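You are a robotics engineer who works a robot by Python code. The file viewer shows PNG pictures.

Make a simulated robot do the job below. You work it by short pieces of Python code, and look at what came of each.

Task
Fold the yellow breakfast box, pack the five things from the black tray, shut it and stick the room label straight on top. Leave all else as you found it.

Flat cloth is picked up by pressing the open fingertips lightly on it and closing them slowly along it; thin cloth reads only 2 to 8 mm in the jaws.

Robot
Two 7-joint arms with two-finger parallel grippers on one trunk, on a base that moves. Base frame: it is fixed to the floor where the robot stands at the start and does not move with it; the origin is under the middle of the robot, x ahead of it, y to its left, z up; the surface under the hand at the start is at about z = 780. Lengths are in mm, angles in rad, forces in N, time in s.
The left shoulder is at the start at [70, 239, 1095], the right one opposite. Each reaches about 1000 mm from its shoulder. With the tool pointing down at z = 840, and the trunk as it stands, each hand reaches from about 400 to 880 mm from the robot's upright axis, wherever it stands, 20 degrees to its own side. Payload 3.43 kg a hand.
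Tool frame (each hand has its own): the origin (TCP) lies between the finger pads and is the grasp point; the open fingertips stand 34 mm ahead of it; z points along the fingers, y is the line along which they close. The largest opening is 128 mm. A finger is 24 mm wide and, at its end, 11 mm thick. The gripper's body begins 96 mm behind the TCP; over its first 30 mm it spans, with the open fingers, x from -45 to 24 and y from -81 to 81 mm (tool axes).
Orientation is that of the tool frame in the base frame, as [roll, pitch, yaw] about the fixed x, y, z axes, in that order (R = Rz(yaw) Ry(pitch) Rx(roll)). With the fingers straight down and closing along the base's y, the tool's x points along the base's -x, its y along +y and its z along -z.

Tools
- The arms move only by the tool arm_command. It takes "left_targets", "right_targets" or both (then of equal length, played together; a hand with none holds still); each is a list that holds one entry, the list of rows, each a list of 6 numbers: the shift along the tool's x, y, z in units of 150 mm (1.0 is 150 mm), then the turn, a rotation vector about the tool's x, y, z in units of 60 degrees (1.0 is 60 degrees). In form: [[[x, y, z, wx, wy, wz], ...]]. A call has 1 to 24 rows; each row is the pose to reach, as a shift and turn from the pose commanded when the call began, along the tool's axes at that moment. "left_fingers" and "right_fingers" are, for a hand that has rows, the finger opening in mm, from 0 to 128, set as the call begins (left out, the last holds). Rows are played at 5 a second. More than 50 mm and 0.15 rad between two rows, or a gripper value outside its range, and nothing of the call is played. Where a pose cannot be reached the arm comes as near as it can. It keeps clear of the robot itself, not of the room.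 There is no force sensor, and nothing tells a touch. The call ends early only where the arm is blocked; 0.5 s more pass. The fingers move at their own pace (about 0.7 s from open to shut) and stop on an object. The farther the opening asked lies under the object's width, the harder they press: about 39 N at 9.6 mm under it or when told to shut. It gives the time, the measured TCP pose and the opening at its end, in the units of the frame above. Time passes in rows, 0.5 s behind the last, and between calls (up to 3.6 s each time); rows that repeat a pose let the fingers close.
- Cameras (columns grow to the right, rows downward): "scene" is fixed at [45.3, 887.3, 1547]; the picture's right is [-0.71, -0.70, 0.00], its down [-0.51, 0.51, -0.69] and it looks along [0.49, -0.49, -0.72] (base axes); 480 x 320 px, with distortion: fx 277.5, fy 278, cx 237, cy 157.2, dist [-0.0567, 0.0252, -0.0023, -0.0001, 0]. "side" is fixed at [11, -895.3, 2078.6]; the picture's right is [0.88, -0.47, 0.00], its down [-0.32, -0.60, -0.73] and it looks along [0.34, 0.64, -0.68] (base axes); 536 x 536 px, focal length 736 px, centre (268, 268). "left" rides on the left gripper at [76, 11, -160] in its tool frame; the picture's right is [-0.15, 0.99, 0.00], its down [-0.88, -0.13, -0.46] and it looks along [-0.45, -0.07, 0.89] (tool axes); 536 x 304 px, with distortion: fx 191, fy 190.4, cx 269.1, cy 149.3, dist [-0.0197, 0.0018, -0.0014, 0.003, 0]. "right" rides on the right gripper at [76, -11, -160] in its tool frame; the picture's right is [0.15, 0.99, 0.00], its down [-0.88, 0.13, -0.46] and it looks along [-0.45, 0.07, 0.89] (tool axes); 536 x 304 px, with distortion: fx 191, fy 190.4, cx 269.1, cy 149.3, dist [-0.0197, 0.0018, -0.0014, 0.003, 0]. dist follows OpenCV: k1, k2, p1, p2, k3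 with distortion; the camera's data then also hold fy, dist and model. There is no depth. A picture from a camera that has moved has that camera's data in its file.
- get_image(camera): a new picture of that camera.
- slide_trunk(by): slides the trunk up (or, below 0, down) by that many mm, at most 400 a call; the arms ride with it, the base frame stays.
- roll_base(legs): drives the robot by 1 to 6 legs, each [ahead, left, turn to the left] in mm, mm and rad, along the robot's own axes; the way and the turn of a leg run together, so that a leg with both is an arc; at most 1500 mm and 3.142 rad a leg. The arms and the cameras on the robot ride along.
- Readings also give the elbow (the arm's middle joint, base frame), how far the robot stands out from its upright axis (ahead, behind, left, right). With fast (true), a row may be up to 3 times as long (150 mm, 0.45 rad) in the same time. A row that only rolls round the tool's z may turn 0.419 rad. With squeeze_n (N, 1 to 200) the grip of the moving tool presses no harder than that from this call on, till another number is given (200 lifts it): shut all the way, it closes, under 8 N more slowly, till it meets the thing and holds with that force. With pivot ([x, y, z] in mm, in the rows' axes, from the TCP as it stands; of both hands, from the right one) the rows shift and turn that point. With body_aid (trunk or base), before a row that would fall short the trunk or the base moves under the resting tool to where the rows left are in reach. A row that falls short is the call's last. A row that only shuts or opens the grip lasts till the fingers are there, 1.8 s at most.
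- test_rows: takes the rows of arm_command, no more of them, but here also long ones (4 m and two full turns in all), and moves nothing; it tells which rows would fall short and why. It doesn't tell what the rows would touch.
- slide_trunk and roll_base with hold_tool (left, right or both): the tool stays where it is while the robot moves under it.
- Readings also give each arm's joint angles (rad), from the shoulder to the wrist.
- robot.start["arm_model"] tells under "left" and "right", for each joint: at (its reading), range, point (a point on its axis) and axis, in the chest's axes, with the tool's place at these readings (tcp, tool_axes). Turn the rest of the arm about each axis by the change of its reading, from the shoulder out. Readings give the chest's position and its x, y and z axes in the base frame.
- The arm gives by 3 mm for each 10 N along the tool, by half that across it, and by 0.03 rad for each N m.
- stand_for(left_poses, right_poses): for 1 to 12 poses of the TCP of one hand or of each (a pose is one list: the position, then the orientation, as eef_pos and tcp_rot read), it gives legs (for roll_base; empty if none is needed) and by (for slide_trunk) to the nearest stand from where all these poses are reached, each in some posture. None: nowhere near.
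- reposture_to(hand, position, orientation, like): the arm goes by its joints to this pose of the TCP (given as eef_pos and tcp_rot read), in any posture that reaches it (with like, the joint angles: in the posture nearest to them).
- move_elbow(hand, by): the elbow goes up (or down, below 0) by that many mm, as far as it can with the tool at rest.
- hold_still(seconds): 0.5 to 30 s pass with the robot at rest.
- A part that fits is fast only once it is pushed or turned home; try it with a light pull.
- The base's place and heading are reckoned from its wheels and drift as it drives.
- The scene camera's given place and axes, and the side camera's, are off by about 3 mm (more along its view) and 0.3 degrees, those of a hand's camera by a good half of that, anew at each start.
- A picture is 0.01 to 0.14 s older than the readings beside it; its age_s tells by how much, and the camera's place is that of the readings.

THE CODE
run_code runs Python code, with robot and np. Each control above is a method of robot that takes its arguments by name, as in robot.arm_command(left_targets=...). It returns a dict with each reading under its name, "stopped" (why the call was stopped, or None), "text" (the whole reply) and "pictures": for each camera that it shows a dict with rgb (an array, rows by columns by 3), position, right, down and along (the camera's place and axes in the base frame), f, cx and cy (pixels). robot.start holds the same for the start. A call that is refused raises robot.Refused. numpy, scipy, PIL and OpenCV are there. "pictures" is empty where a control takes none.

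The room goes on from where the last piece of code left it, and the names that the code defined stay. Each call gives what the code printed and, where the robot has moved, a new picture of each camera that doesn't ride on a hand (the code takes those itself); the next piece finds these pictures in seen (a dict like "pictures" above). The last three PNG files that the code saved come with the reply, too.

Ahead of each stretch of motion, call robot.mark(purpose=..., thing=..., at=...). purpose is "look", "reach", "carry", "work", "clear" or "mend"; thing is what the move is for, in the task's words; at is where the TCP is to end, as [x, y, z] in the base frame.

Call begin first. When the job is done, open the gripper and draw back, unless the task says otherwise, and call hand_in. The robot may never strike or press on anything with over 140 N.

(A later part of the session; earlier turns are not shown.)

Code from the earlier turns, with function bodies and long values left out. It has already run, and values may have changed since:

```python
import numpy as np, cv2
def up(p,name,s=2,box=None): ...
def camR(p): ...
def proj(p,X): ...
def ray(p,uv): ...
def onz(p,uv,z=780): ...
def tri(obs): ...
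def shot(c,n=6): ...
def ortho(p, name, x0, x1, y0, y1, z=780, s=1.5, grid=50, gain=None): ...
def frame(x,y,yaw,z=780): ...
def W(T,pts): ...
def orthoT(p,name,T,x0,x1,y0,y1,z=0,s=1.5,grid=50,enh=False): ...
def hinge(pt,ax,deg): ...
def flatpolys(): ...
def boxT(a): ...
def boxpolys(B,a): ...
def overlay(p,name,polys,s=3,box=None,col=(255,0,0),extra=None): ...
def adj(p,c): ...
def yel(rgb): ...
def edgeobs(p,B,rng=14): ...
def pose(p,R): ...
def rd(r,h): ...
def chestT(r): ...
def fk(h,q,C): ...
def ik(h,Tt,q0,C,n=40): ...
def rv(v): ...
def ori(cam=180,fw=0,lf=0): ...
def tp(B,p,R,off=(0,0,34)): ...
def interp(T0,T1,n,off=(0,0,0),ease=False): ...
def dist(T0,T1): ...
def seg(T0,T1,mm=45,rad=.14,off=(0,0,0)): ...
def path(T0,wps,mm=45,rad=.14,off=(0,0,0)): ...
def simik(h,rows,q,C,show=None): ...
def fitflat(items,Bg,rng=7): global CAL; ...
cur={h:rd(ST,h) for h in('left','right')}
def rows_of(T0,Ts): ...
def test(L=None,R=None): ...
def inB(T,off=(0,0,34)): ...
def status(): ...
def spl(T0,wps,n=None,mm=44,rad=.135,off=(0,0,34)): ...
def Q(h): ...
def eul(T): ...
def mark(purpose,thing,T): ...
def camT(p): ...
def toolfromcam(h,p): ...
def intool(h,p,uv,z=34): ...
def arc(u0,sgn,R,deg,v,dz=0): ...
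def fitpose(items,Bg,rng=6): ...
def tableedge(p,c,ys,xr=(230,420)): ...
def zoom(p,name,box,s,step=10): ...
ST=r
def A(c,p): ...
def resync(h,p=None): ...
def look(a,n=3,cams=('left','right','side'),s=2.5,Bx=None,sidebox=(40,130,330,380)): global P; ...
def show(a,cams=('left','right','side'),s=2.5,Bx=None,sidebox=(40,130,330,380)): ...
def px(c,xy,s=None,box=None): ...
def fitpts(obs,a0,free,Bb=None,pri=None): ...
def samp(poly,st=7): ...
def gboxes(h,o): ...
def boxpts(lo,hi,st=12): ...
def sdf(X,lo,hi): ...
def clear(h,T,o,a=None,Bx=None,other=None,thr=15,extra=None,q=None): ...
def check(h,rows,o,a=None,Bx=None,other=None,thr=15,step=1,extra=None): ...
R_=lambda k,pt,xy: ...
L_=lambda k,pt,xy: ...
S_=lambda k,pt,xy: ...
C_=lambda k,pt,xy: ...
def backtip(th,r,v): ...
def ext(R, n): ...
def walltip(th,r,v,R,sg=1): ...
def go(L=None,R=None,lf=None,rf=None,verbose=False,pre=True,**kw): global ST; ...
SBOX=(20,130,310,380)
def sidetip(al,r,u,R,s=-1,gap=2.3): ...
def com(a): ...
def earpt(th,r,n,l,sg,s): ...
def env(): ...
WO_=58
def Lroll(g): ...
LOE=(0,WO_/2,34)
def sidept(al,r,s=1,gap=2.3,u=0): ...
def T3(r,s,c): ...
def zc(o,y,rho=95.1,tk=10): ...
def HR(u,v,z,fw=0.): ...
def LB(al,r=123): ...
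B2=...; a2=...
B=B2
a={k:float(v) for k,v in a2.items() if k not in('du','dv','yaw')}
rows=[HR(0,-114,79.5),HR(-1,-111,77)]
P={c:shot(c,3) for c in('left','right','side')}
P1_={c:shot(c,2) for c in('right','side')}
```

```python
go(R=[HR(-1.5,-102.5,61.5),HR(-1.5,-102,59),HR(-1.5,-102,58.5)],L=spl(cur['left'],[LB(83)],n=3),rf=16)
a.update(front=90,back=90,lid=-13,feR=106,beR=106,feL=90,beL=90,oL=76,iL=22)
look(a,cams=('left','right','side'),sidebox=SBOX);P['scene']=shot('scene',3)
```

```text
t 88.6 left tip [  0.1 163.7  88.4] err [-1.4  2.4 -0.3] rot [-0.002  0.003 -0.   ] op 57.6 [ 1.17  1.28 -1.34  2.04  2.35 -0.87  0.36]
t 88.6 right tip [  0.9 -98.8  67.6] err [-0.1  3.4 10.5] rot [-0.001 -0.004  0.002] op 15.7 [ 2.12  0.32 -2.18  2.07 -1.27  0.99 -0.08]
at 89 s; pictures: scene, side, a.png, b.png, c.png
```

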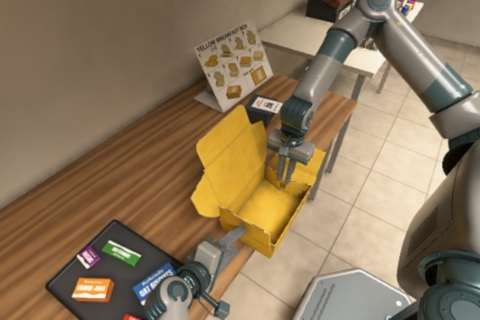

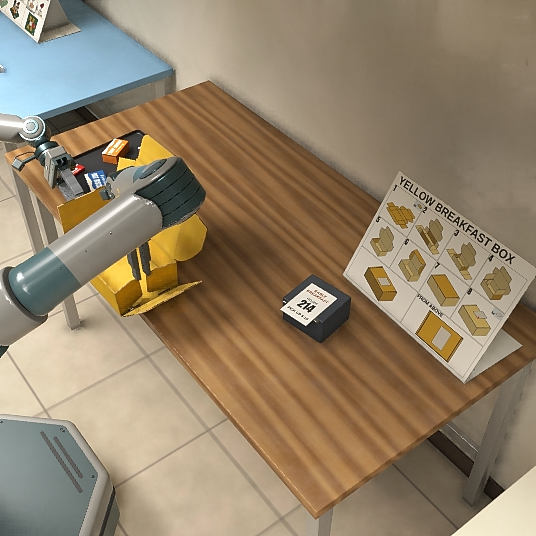

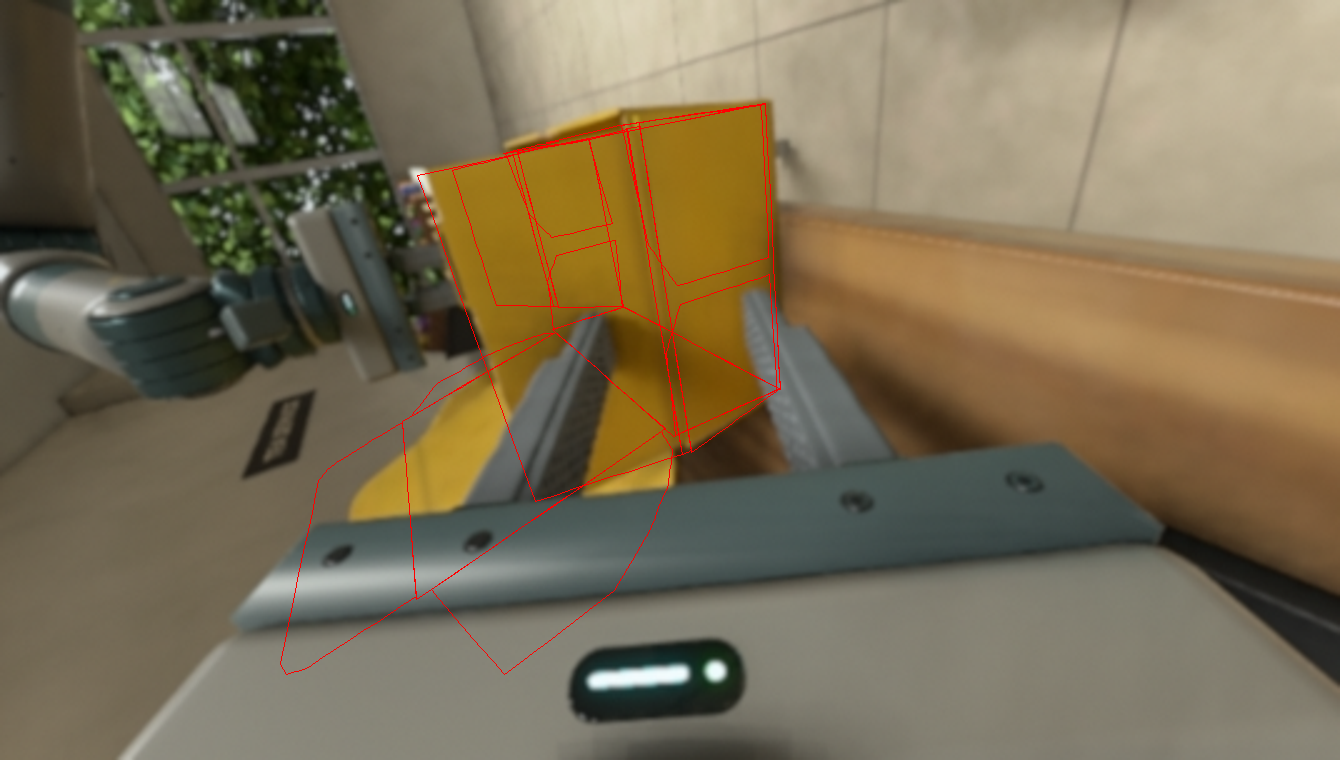

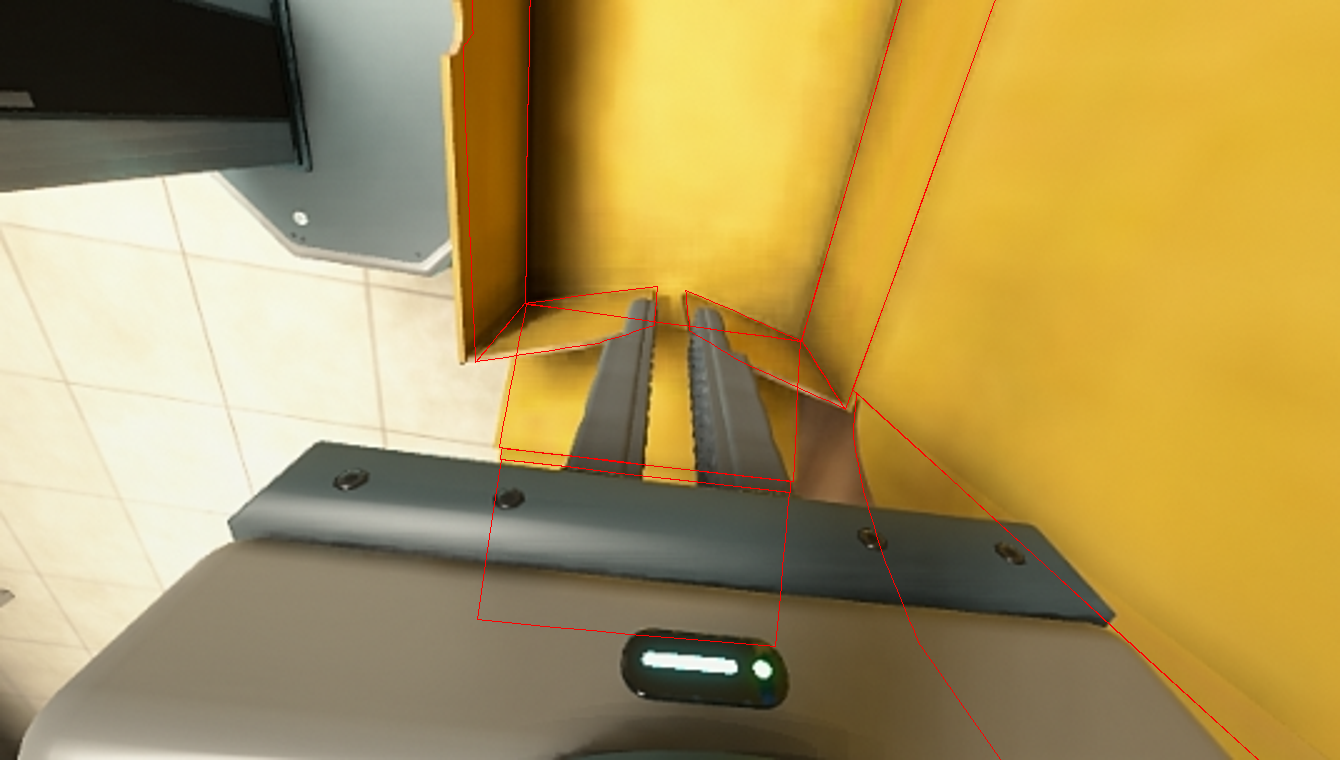

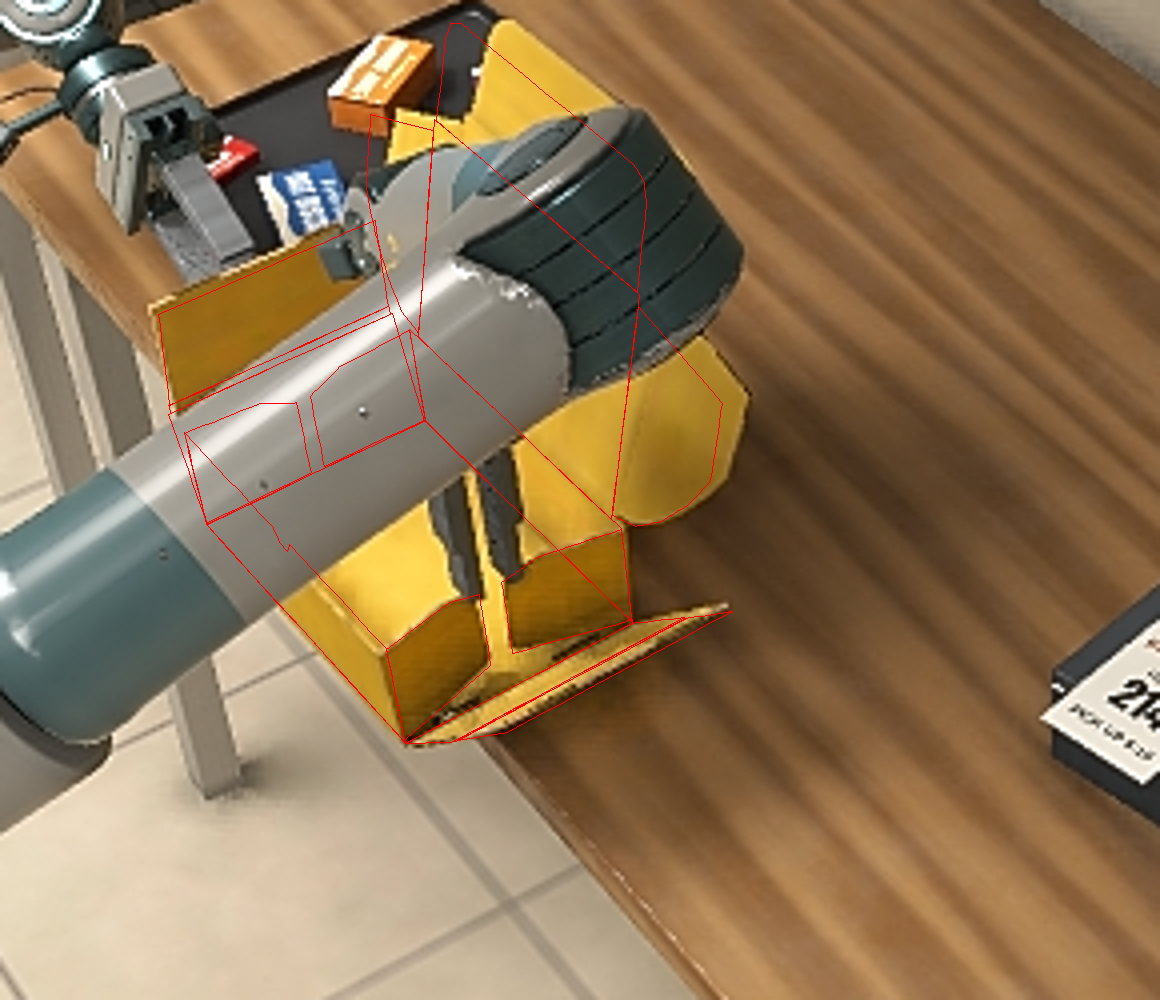

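```python
a.update(lid=-20,front=89,back=89)
def LP(g,z=58,v=127.,u=0.): return tp(B,(u+1.5,v-2.0,z),Lroll(g),LOE)
r1=spl(cur['left'],[LP(60,57,137),LP(57,58,128),LP(45),LP(25)],mm=16,rad=.11)
r2=spl(r1[-1],[LP(10),LP(0,52),LP(0,32)],mm=14,rad=.11)
check('left',r1+r2,WO_,a|{'oL':0,'iL':0},other=(rd(ST,'right'),14),thr=12)
test(L=r1+r2)
for T in r1+r2:
    p=inB(T,(0,-WO_/2,34));print(p.round(1),'psi',round(np.degrees(np.arctan2(123-p[1],p[2]-85))),'d',round(np.hypot(123-p[1],p[2]-85)))
```

```text
0 [  2. 147.  85.] 
1 [  2. 132.  83.] 
2 [  2. 117.  82.] f+/beL:7 f+/feL:7
3 [  2. 108.  82.] f+/beL:0 f+/feL:0
4 [  2. 106.  80.] f+/beL:0 f+/feL:0
5 [  2. 104.  78.] f+/beL:0 f+/feL:0
6 [  2. 102.  75.] f+/beL:0 f+/feL:0
7 [  2. 100.  73.] f+/beL:0 f+/feL:0
8 [ 2. 99. 70.] f+/beL:0 f+/feL:0
9 [ 2. 98. 69.] f+/beL:0 f+/feL:0
10 [ 2. 97. 65.] f+/beL:0 f+/feL:0
11 [ 2. 96. 61.] f+/beL:0 f+/feL:0
12 [ 2. 96. 55.] f+/beL:0 f+/feL:0 body/o_cam:20
13 [ 2. 96. 45.] f+/beL:0 f+/feL:0 F+/beL:9 F+/feL:10 body/o_cam:17
14 [ 2. 96. 32.] F+/beL:0 F+/feL:0 f+/beL:0 f+/feL:0 body/o_cam:28
every row is in reach
[  1.5 132.3 110.2] psi -20 d 27
[  1.5 117.6 107.9] psi 13 d 23
[  1.5 102.6 107.1] psi 43 d 30
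[  1.5  91.4 105.6] psi 57 d 38
[  1.5  86.5 101.6] psi 66 d 40
[ 1.5 82.3 97.3] psi 73 d 43
[ 1.5 78.4 92.7] psi 80 d 45
[ 1.5 75.1 87.8] psi 87 d 48
[ 1.5 72.4 82.5] psi 93 d 51
[ 1.5 70.2 78.2] psi 97 d 53
[ 1.5 68.6 72.3] psi 103 d 56
[ 1.5 67.6 65.5] psi 109 d 59
[ 1.5 67.1 56.5] psi 117 d 63
[ 1.5 67.  44.6] psi 126 d 69
[ 1.5 67.  32. ] psi 133 d 77
at 89 s; pictures: scene, side
```

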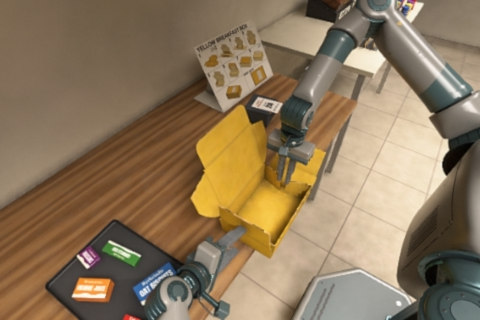

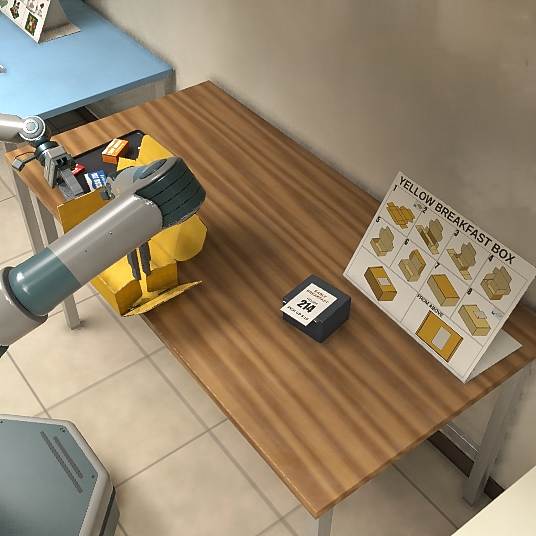

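```python
r1=spl(cur['left'],[LP(60,68,155),LP(58,73,135),LP(54,72,127.5),LP(43,68),LP(25,61)],mm=14,rad=.10)
mark('work','yellow breakfast box: left inner wall',LP(0,32)); go(L=r1,R=[cur['right']],rf=12)
a.update(oL=90,iL=90)
look(a,cams=('left','right','scene'));P['side']=shot('side',3)
```

```text
t 91.0 left tip [  0.5 102.   73.7] err [-1.   3.2  0.4] rot [-0.006 -0.005  0.004] op 57.7 [ 1.61  0.94 -1.59  2.2   1.72 -1.14  1.25]
t 91.0 right tip [  1.2 -98.9  64.4] err [0.2 3.3 7.3] rot [-0.006 -0.001  0.002] op 11.1 [ 2.12  0.31 -2.19  2.07 -1.26  0.98 -0.08]
at 91 s; pictures: scene, side, a.png, b.png, c.png
```

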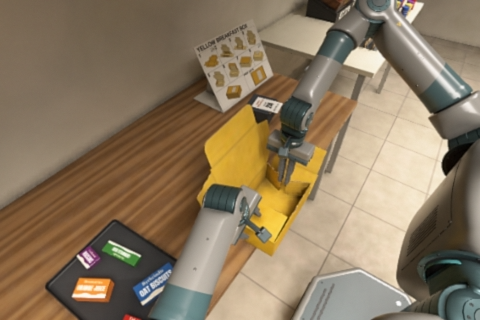

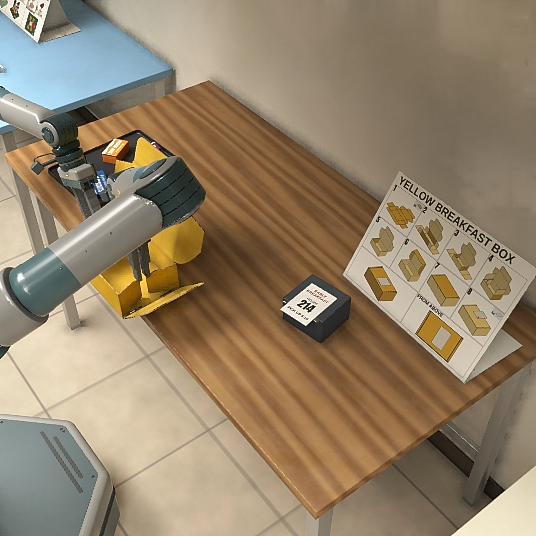

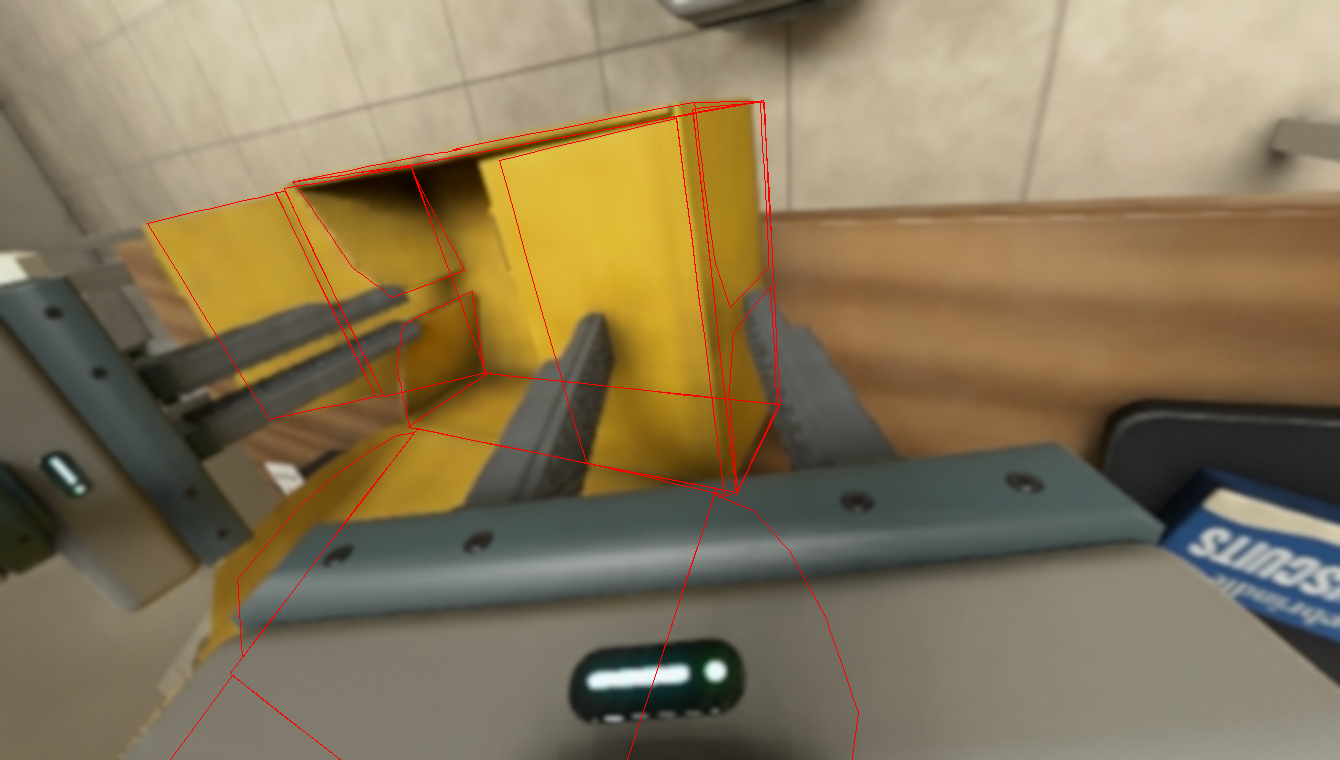

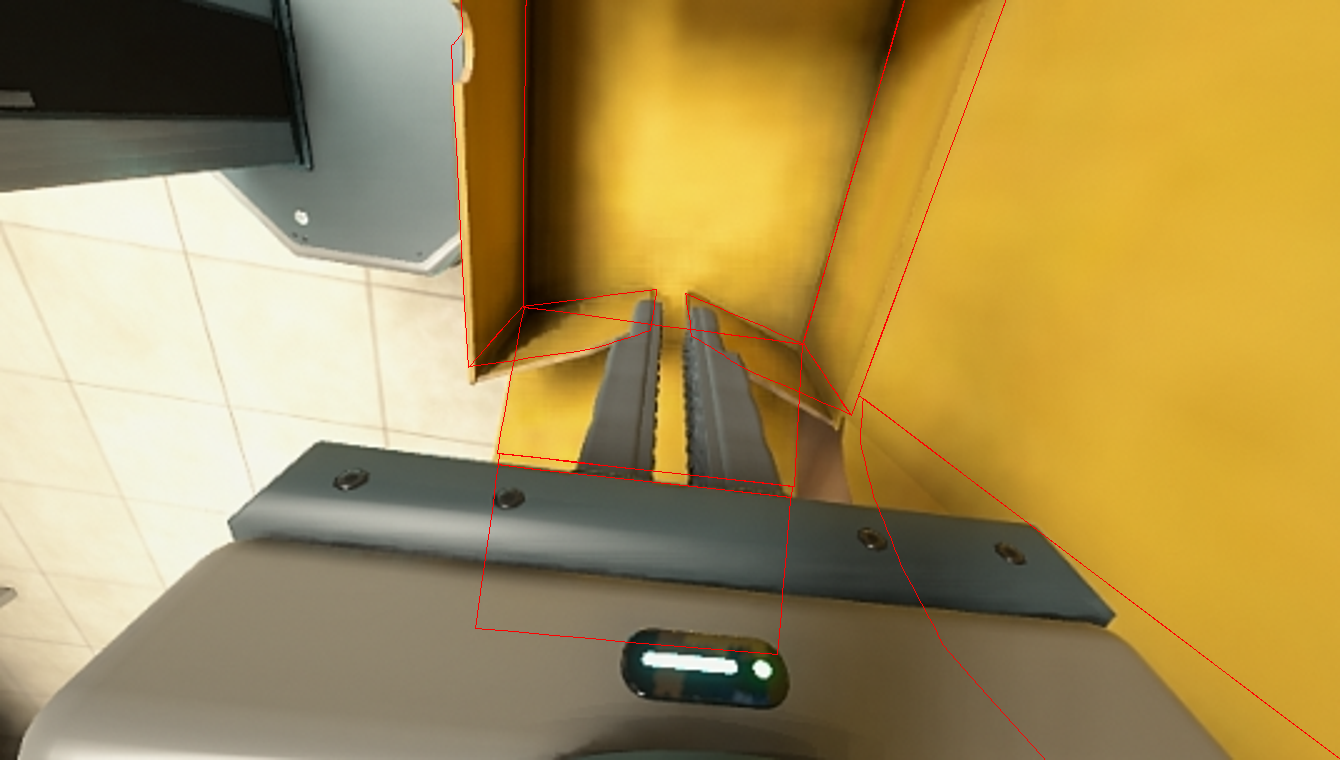

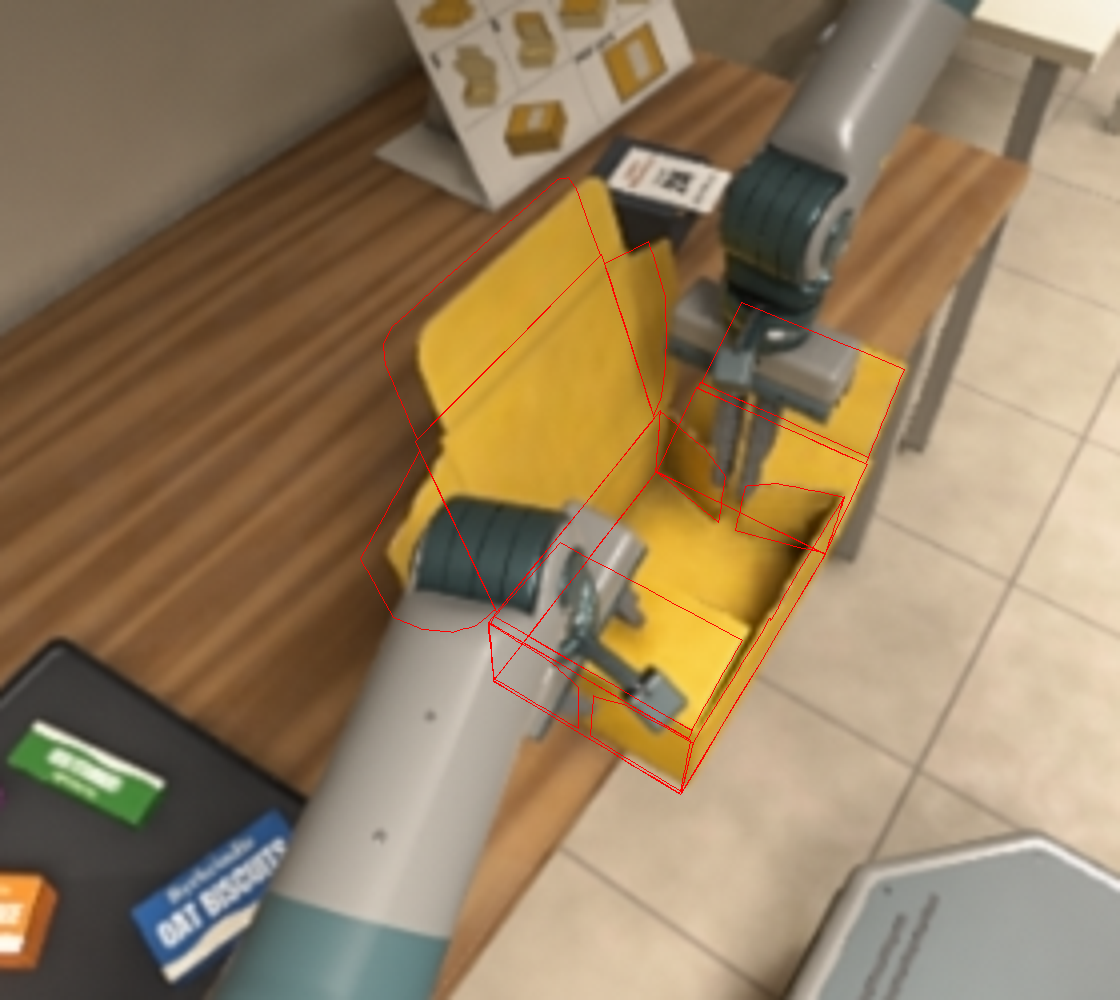

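```python
show(a,cams=('side',),sidebox=SBOX)
obs=[R_('front',(-162,-124),(473,383)),R_('back',(162,-124),(837,429)),R_('front',(-162,-10),(462,84)),
 L_('base',(-83,126),(750,100)),L_('iL',(-76,293.5),(480,161)),L_('front',(-162,-124),(292,183)),L_('iR',(-76,-293.5),(143,226)),L_('iR',(76,-293.5),(268,420)),C_('base',(-83,126),(681,783)),C_('iR',(-76,-293.5),(906,368))]
a2,B2=fitpts(obs,a,['du','dv','yaw','roll','dz','front','back','oR','iL','oL'],pri={'dz':3,'oL':3})
show(a2,Bx=B2,cams=('left','right','side'),sidebox=SBOX)
```

```text
{'du': np.float64(-0.2), 'dv': np.float64(-7.8), 'yaw': np.float64(-0.0), 'roll': np.float64(1.5), 'dz': np.float64(-1.5), 'front': np.float64(89.9), 'back': np.float64(90.1), 'oR': np.float64(44.3), 'iL': np.float64(89.4), 'oL': np.float64(90.0)} res [ 1.   0.   0.1 -0.7 -1.4 -0.2 -0.7  0.2  0.1  1.   0.2  0.5  0.1 -1.  -0.9 -0.2  1.5  0.8  0.  -0.4]
at 91 s; pictures: a.png, b.png, c.png
```

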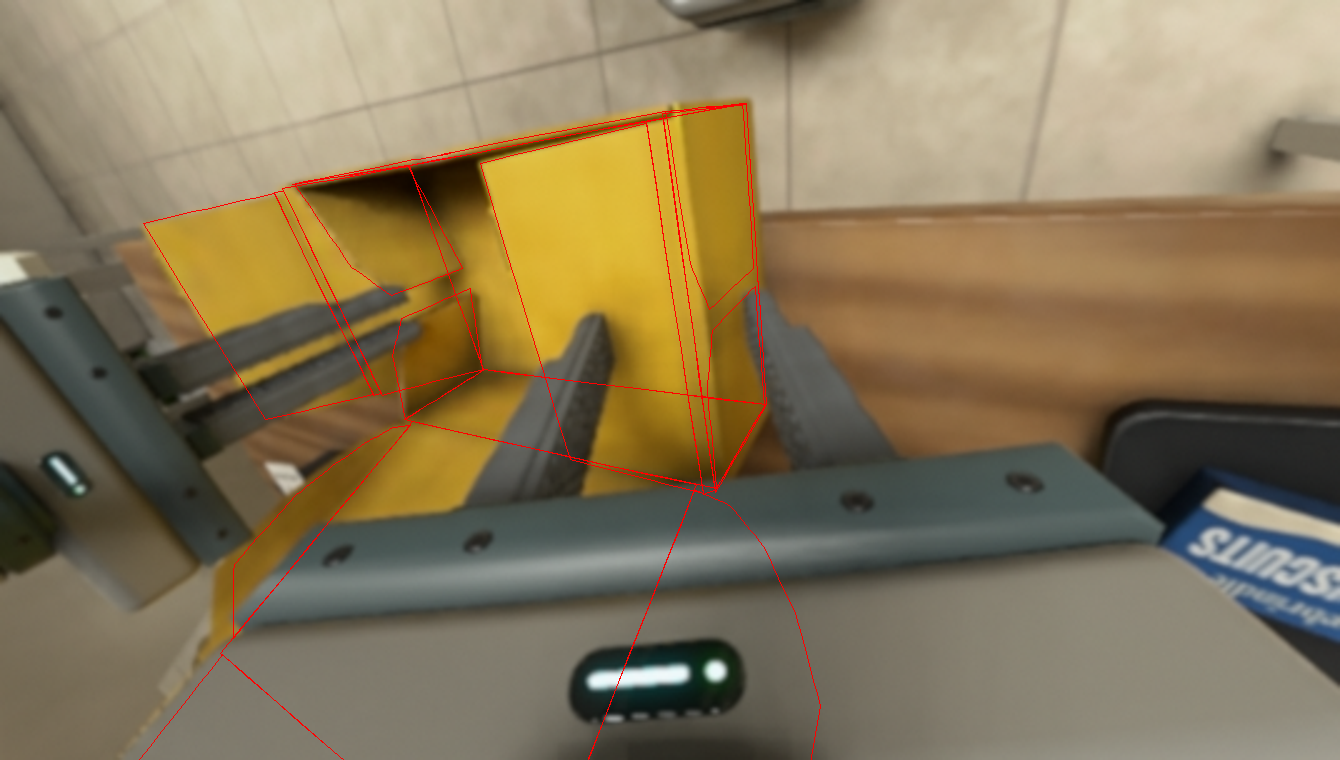

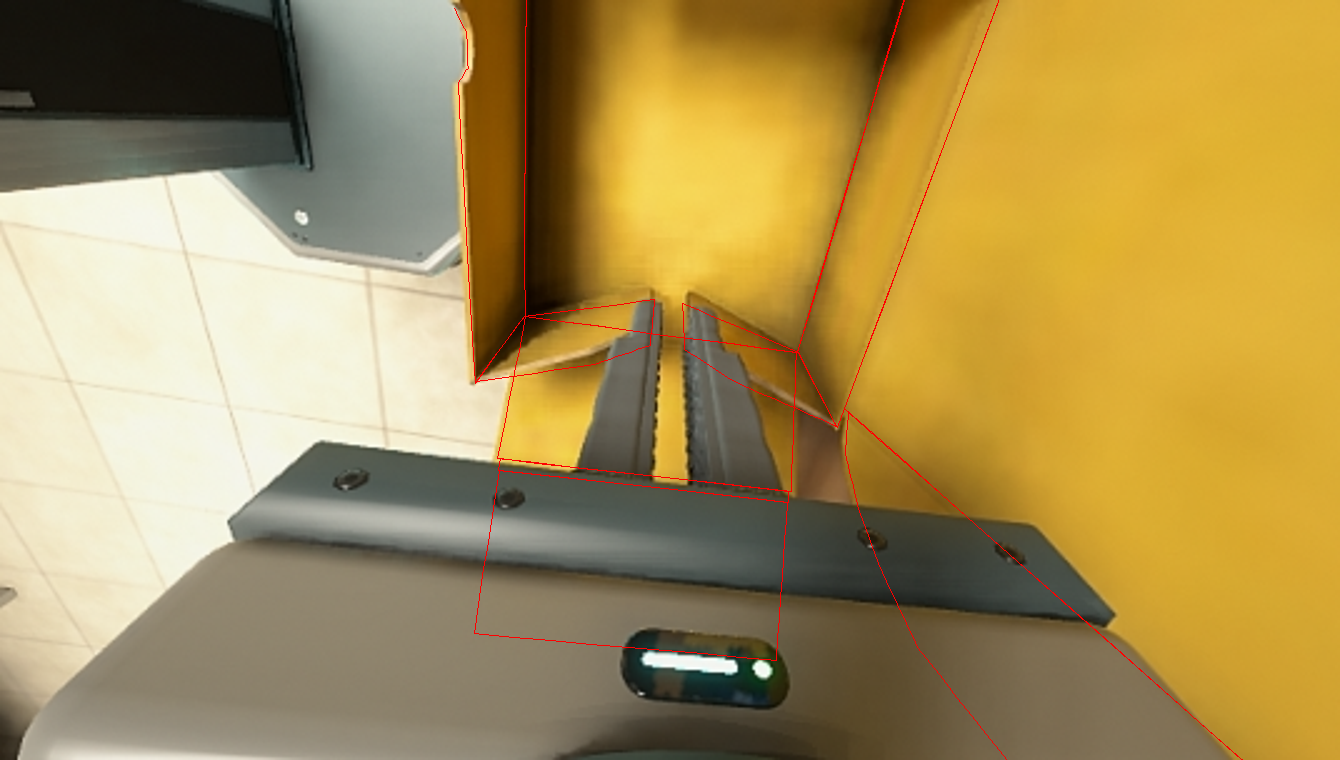

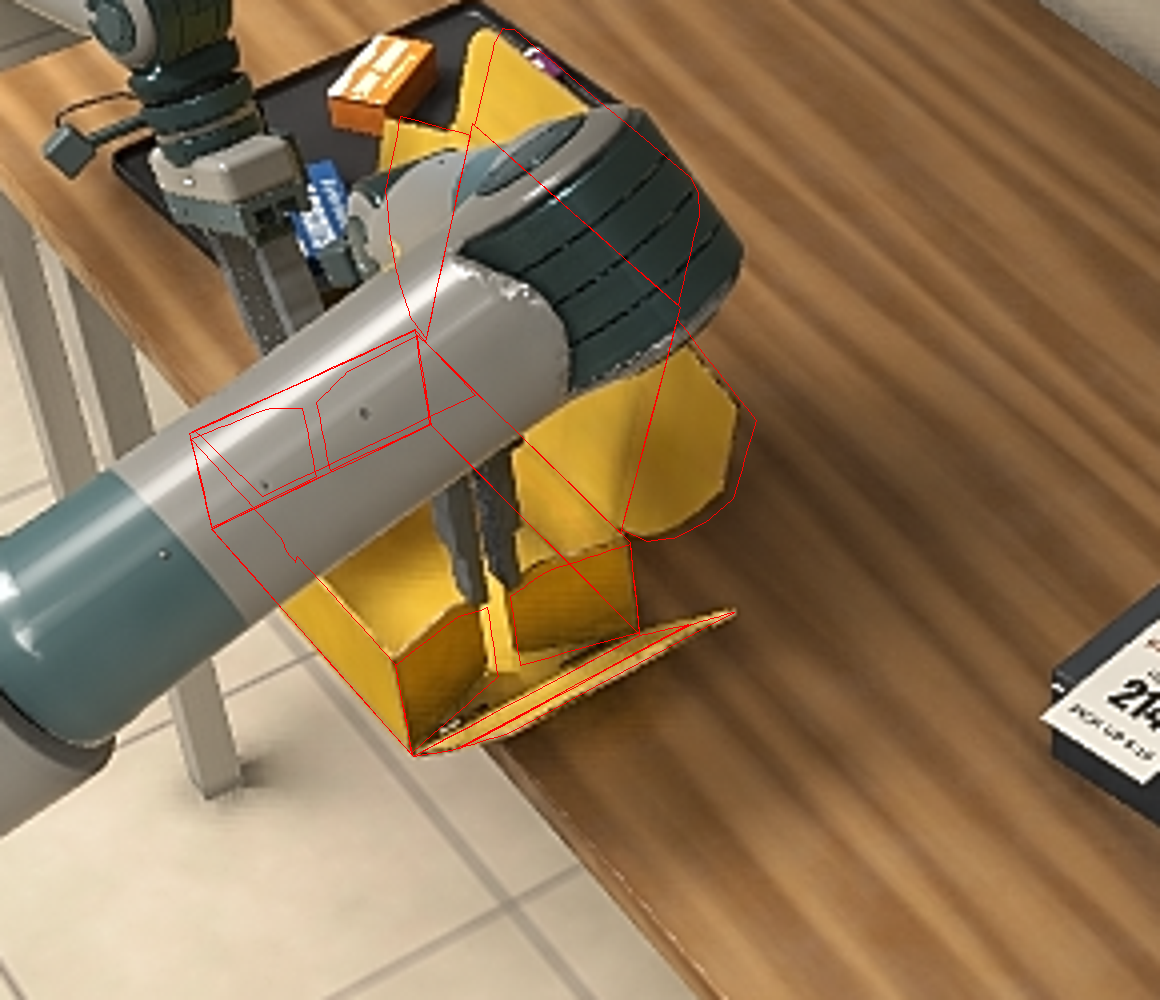

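```python
a2,B2=fitpts(obs,a,['du','dv','yaw','front','back','oR','iL','oL'],pri={'oL':3})
Rp=cur['right'].copy();Rp[2,3]-=3
B=B2; a={k:float(v) for k,v in a2.items() if k not in('du','dv','yaw')}
print(inB(rd(ST,'left'),LOE).round(1))
r2=spl(cur['left'],[LP(14,57,129),LP(3,50,128),LP(0,40,127.5)],mm=10,rad=.08)
check('left',r2,WO_,a|{'oL':0,'iL':0,'feL':0,'beL':0},other=(rd(ST,'right'),14),thr=12)
```

```text
{'du': np.float64(-0.0), 'dv': np.float64(-7.8), 'yaw': np.float64(0.2), 'front': np.float64(90.6), 'back': np.float64(92.1), 'oR': np.float64(40.0), 'iL': np.float64(88.2), 'oL': np.float64(90.0)} res [ 0.8  0.9  0.  -0.2 -0.9 -2.7 -0.4  0.1  0.1  1.1 -2.   2.1  0.2 -0.3 -1.3 -0.5  1.5  1.1  0.3 -1.2]
[  0.8 136.   61.3]
0 [  2. 102.  70.] 
1 [  2. 100.  66.] 
2 [ 2. 98. 61.] 
3 [ 1. 98. 57.] body/o_cam:26
4 [ 1. 97. 50.] body/o_cam:12
5 [ 2. 96. 40.] body/o_cam:14
at 91 s; pictures: none, as the robot has not moved
```

```python
go(L=r2,R=[Rp])
a.update(iL=131,lid=-14,front=90,back=91,feR=113,beR=113)
look(a,cams=('left','right','scene'));P['side']=shot('side',3)
```

```text
t 92.8 left tip [ 1.  98.  41.2] err [-0.5  1.5  1.2] rot [-0.001 -0.001 -0.001] op 57.9 [ 1.7   0.61 -1.73  2.15  1.61 -1.44  1.54]
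t 92.8 right tip [  1.3 -91.   64.1] err [ 0.6  3.4 10. ] rot [-0.006 -0.002  0.002] op 11.2 [ 2.12  0.31 -2.19  2.08 -1.27  0.98 -0.08]
at 93 s; pictures: scene, side, a.png, b.png, c.png
```

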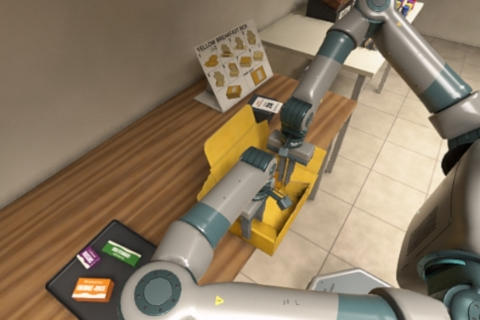

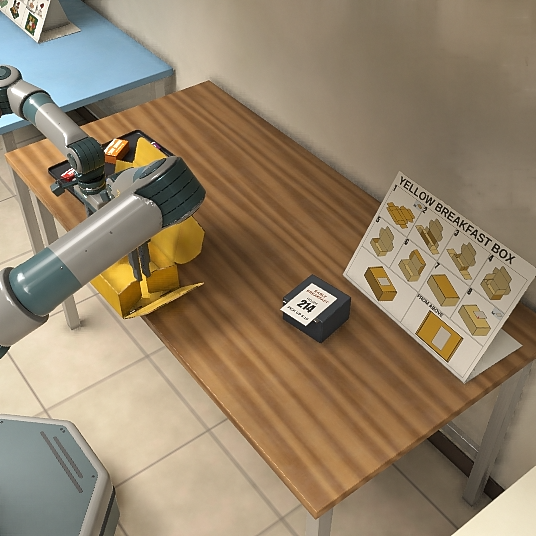

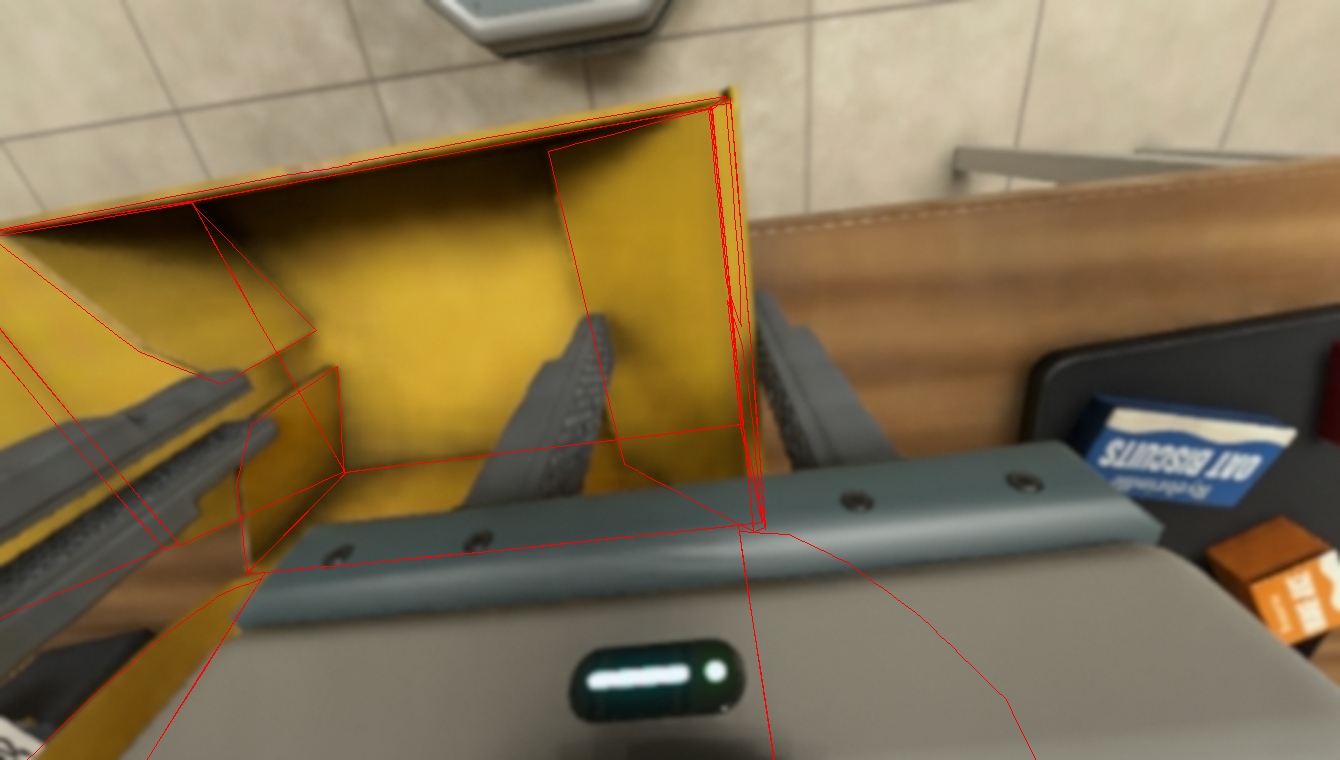

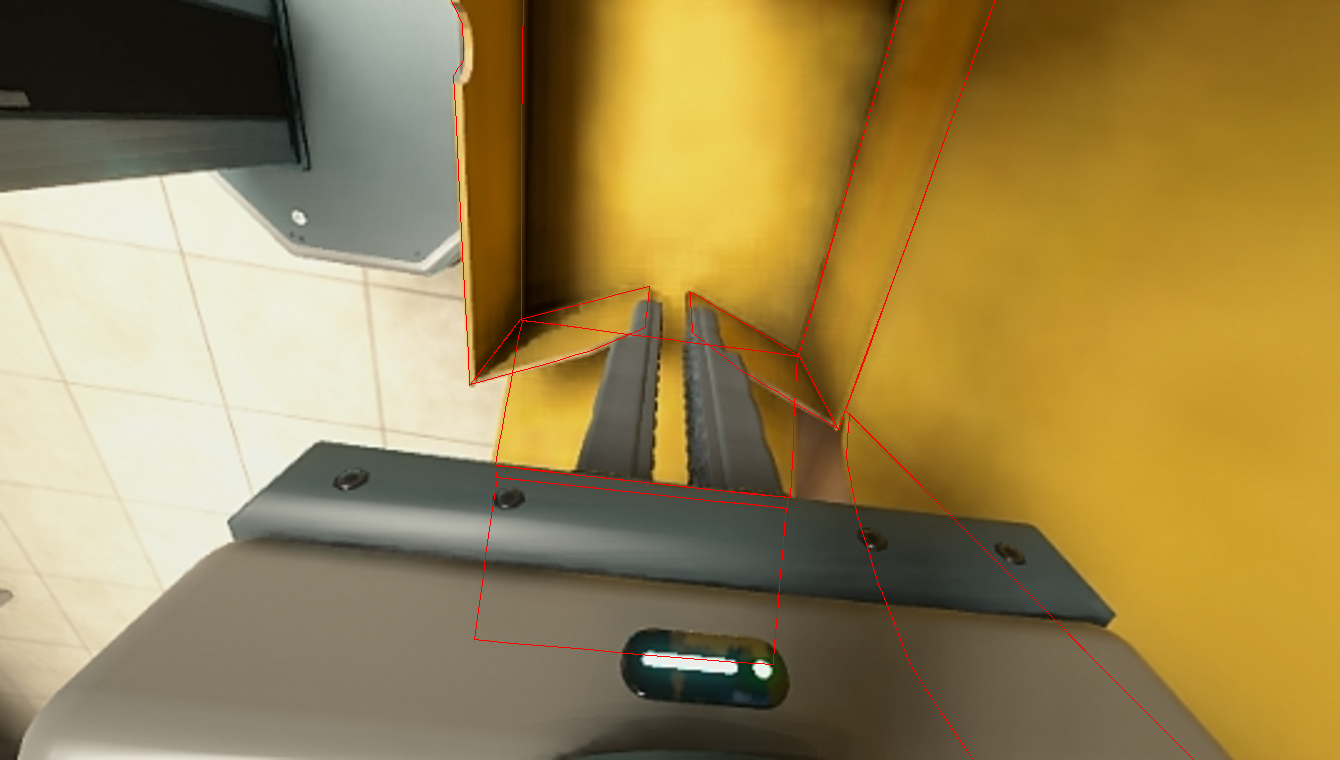

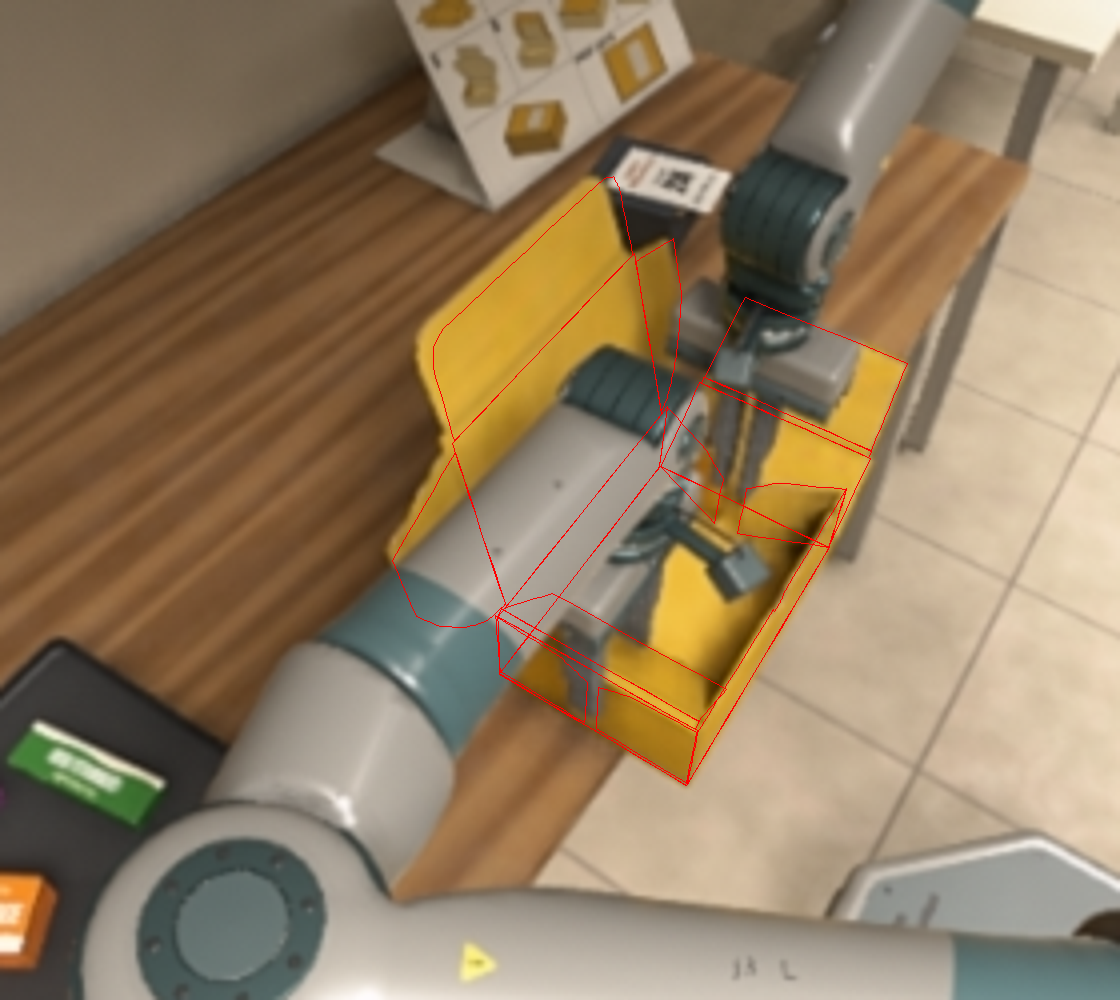

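```python
def LC(v,z,u=0): return tp(B,(u+1,v-1.5,z-1),Lroll(0))
r3=spl(cur['left'],[LC(110,35),LC(121.5,30)],mm=9)
go(L=r3)
Pm=shot('left',2)
go(L=[cur['left']]*2,lf=0,squeeze_n=22)
a.update(iL=180,lid=-16)
look(a,cams=('left','right','scene'));P['side']=shot('side',3)
up(Pm,'b.png',2.5)
```

```text
t 93.9 left tip [  0.6 119.7  29.4] err [-0.4 -0.3  0.4] rot [-0.006  0.    -0.003] op 57.8 [ 1.68  0.67 -1.74  2.17  1.58 -1.44  1.5 ]
t 93.9 right tip [  1.4 -91.1  64. ] err [0.6 3.2 9.9] rot [-0.004 -0.002  0.002] op 11.2 [ 2.12  0.31 -2.19  2.07 -1.27  0.98 -0.08]
t 96.6 left tip [  0.2 122.6  30.4] err [-0.8  2.6  1.4] rot [-0.006 -0.004 -0.001] op 9.0 [ 1.68  0.68 -1.74  2.17  1.58 -1.44  1.51]
t 96.6 right tip [  1.3 -90.7  64. ] err [0.5 3.7 9.9] rot [-0.006 -0.     0.002] op 11.2 [ 2.12  0.31 -2.19  2.07 -1.26  0.98 -0.08]
at 97 s; pictures: scene, side, a.png, c.png, b.png
```

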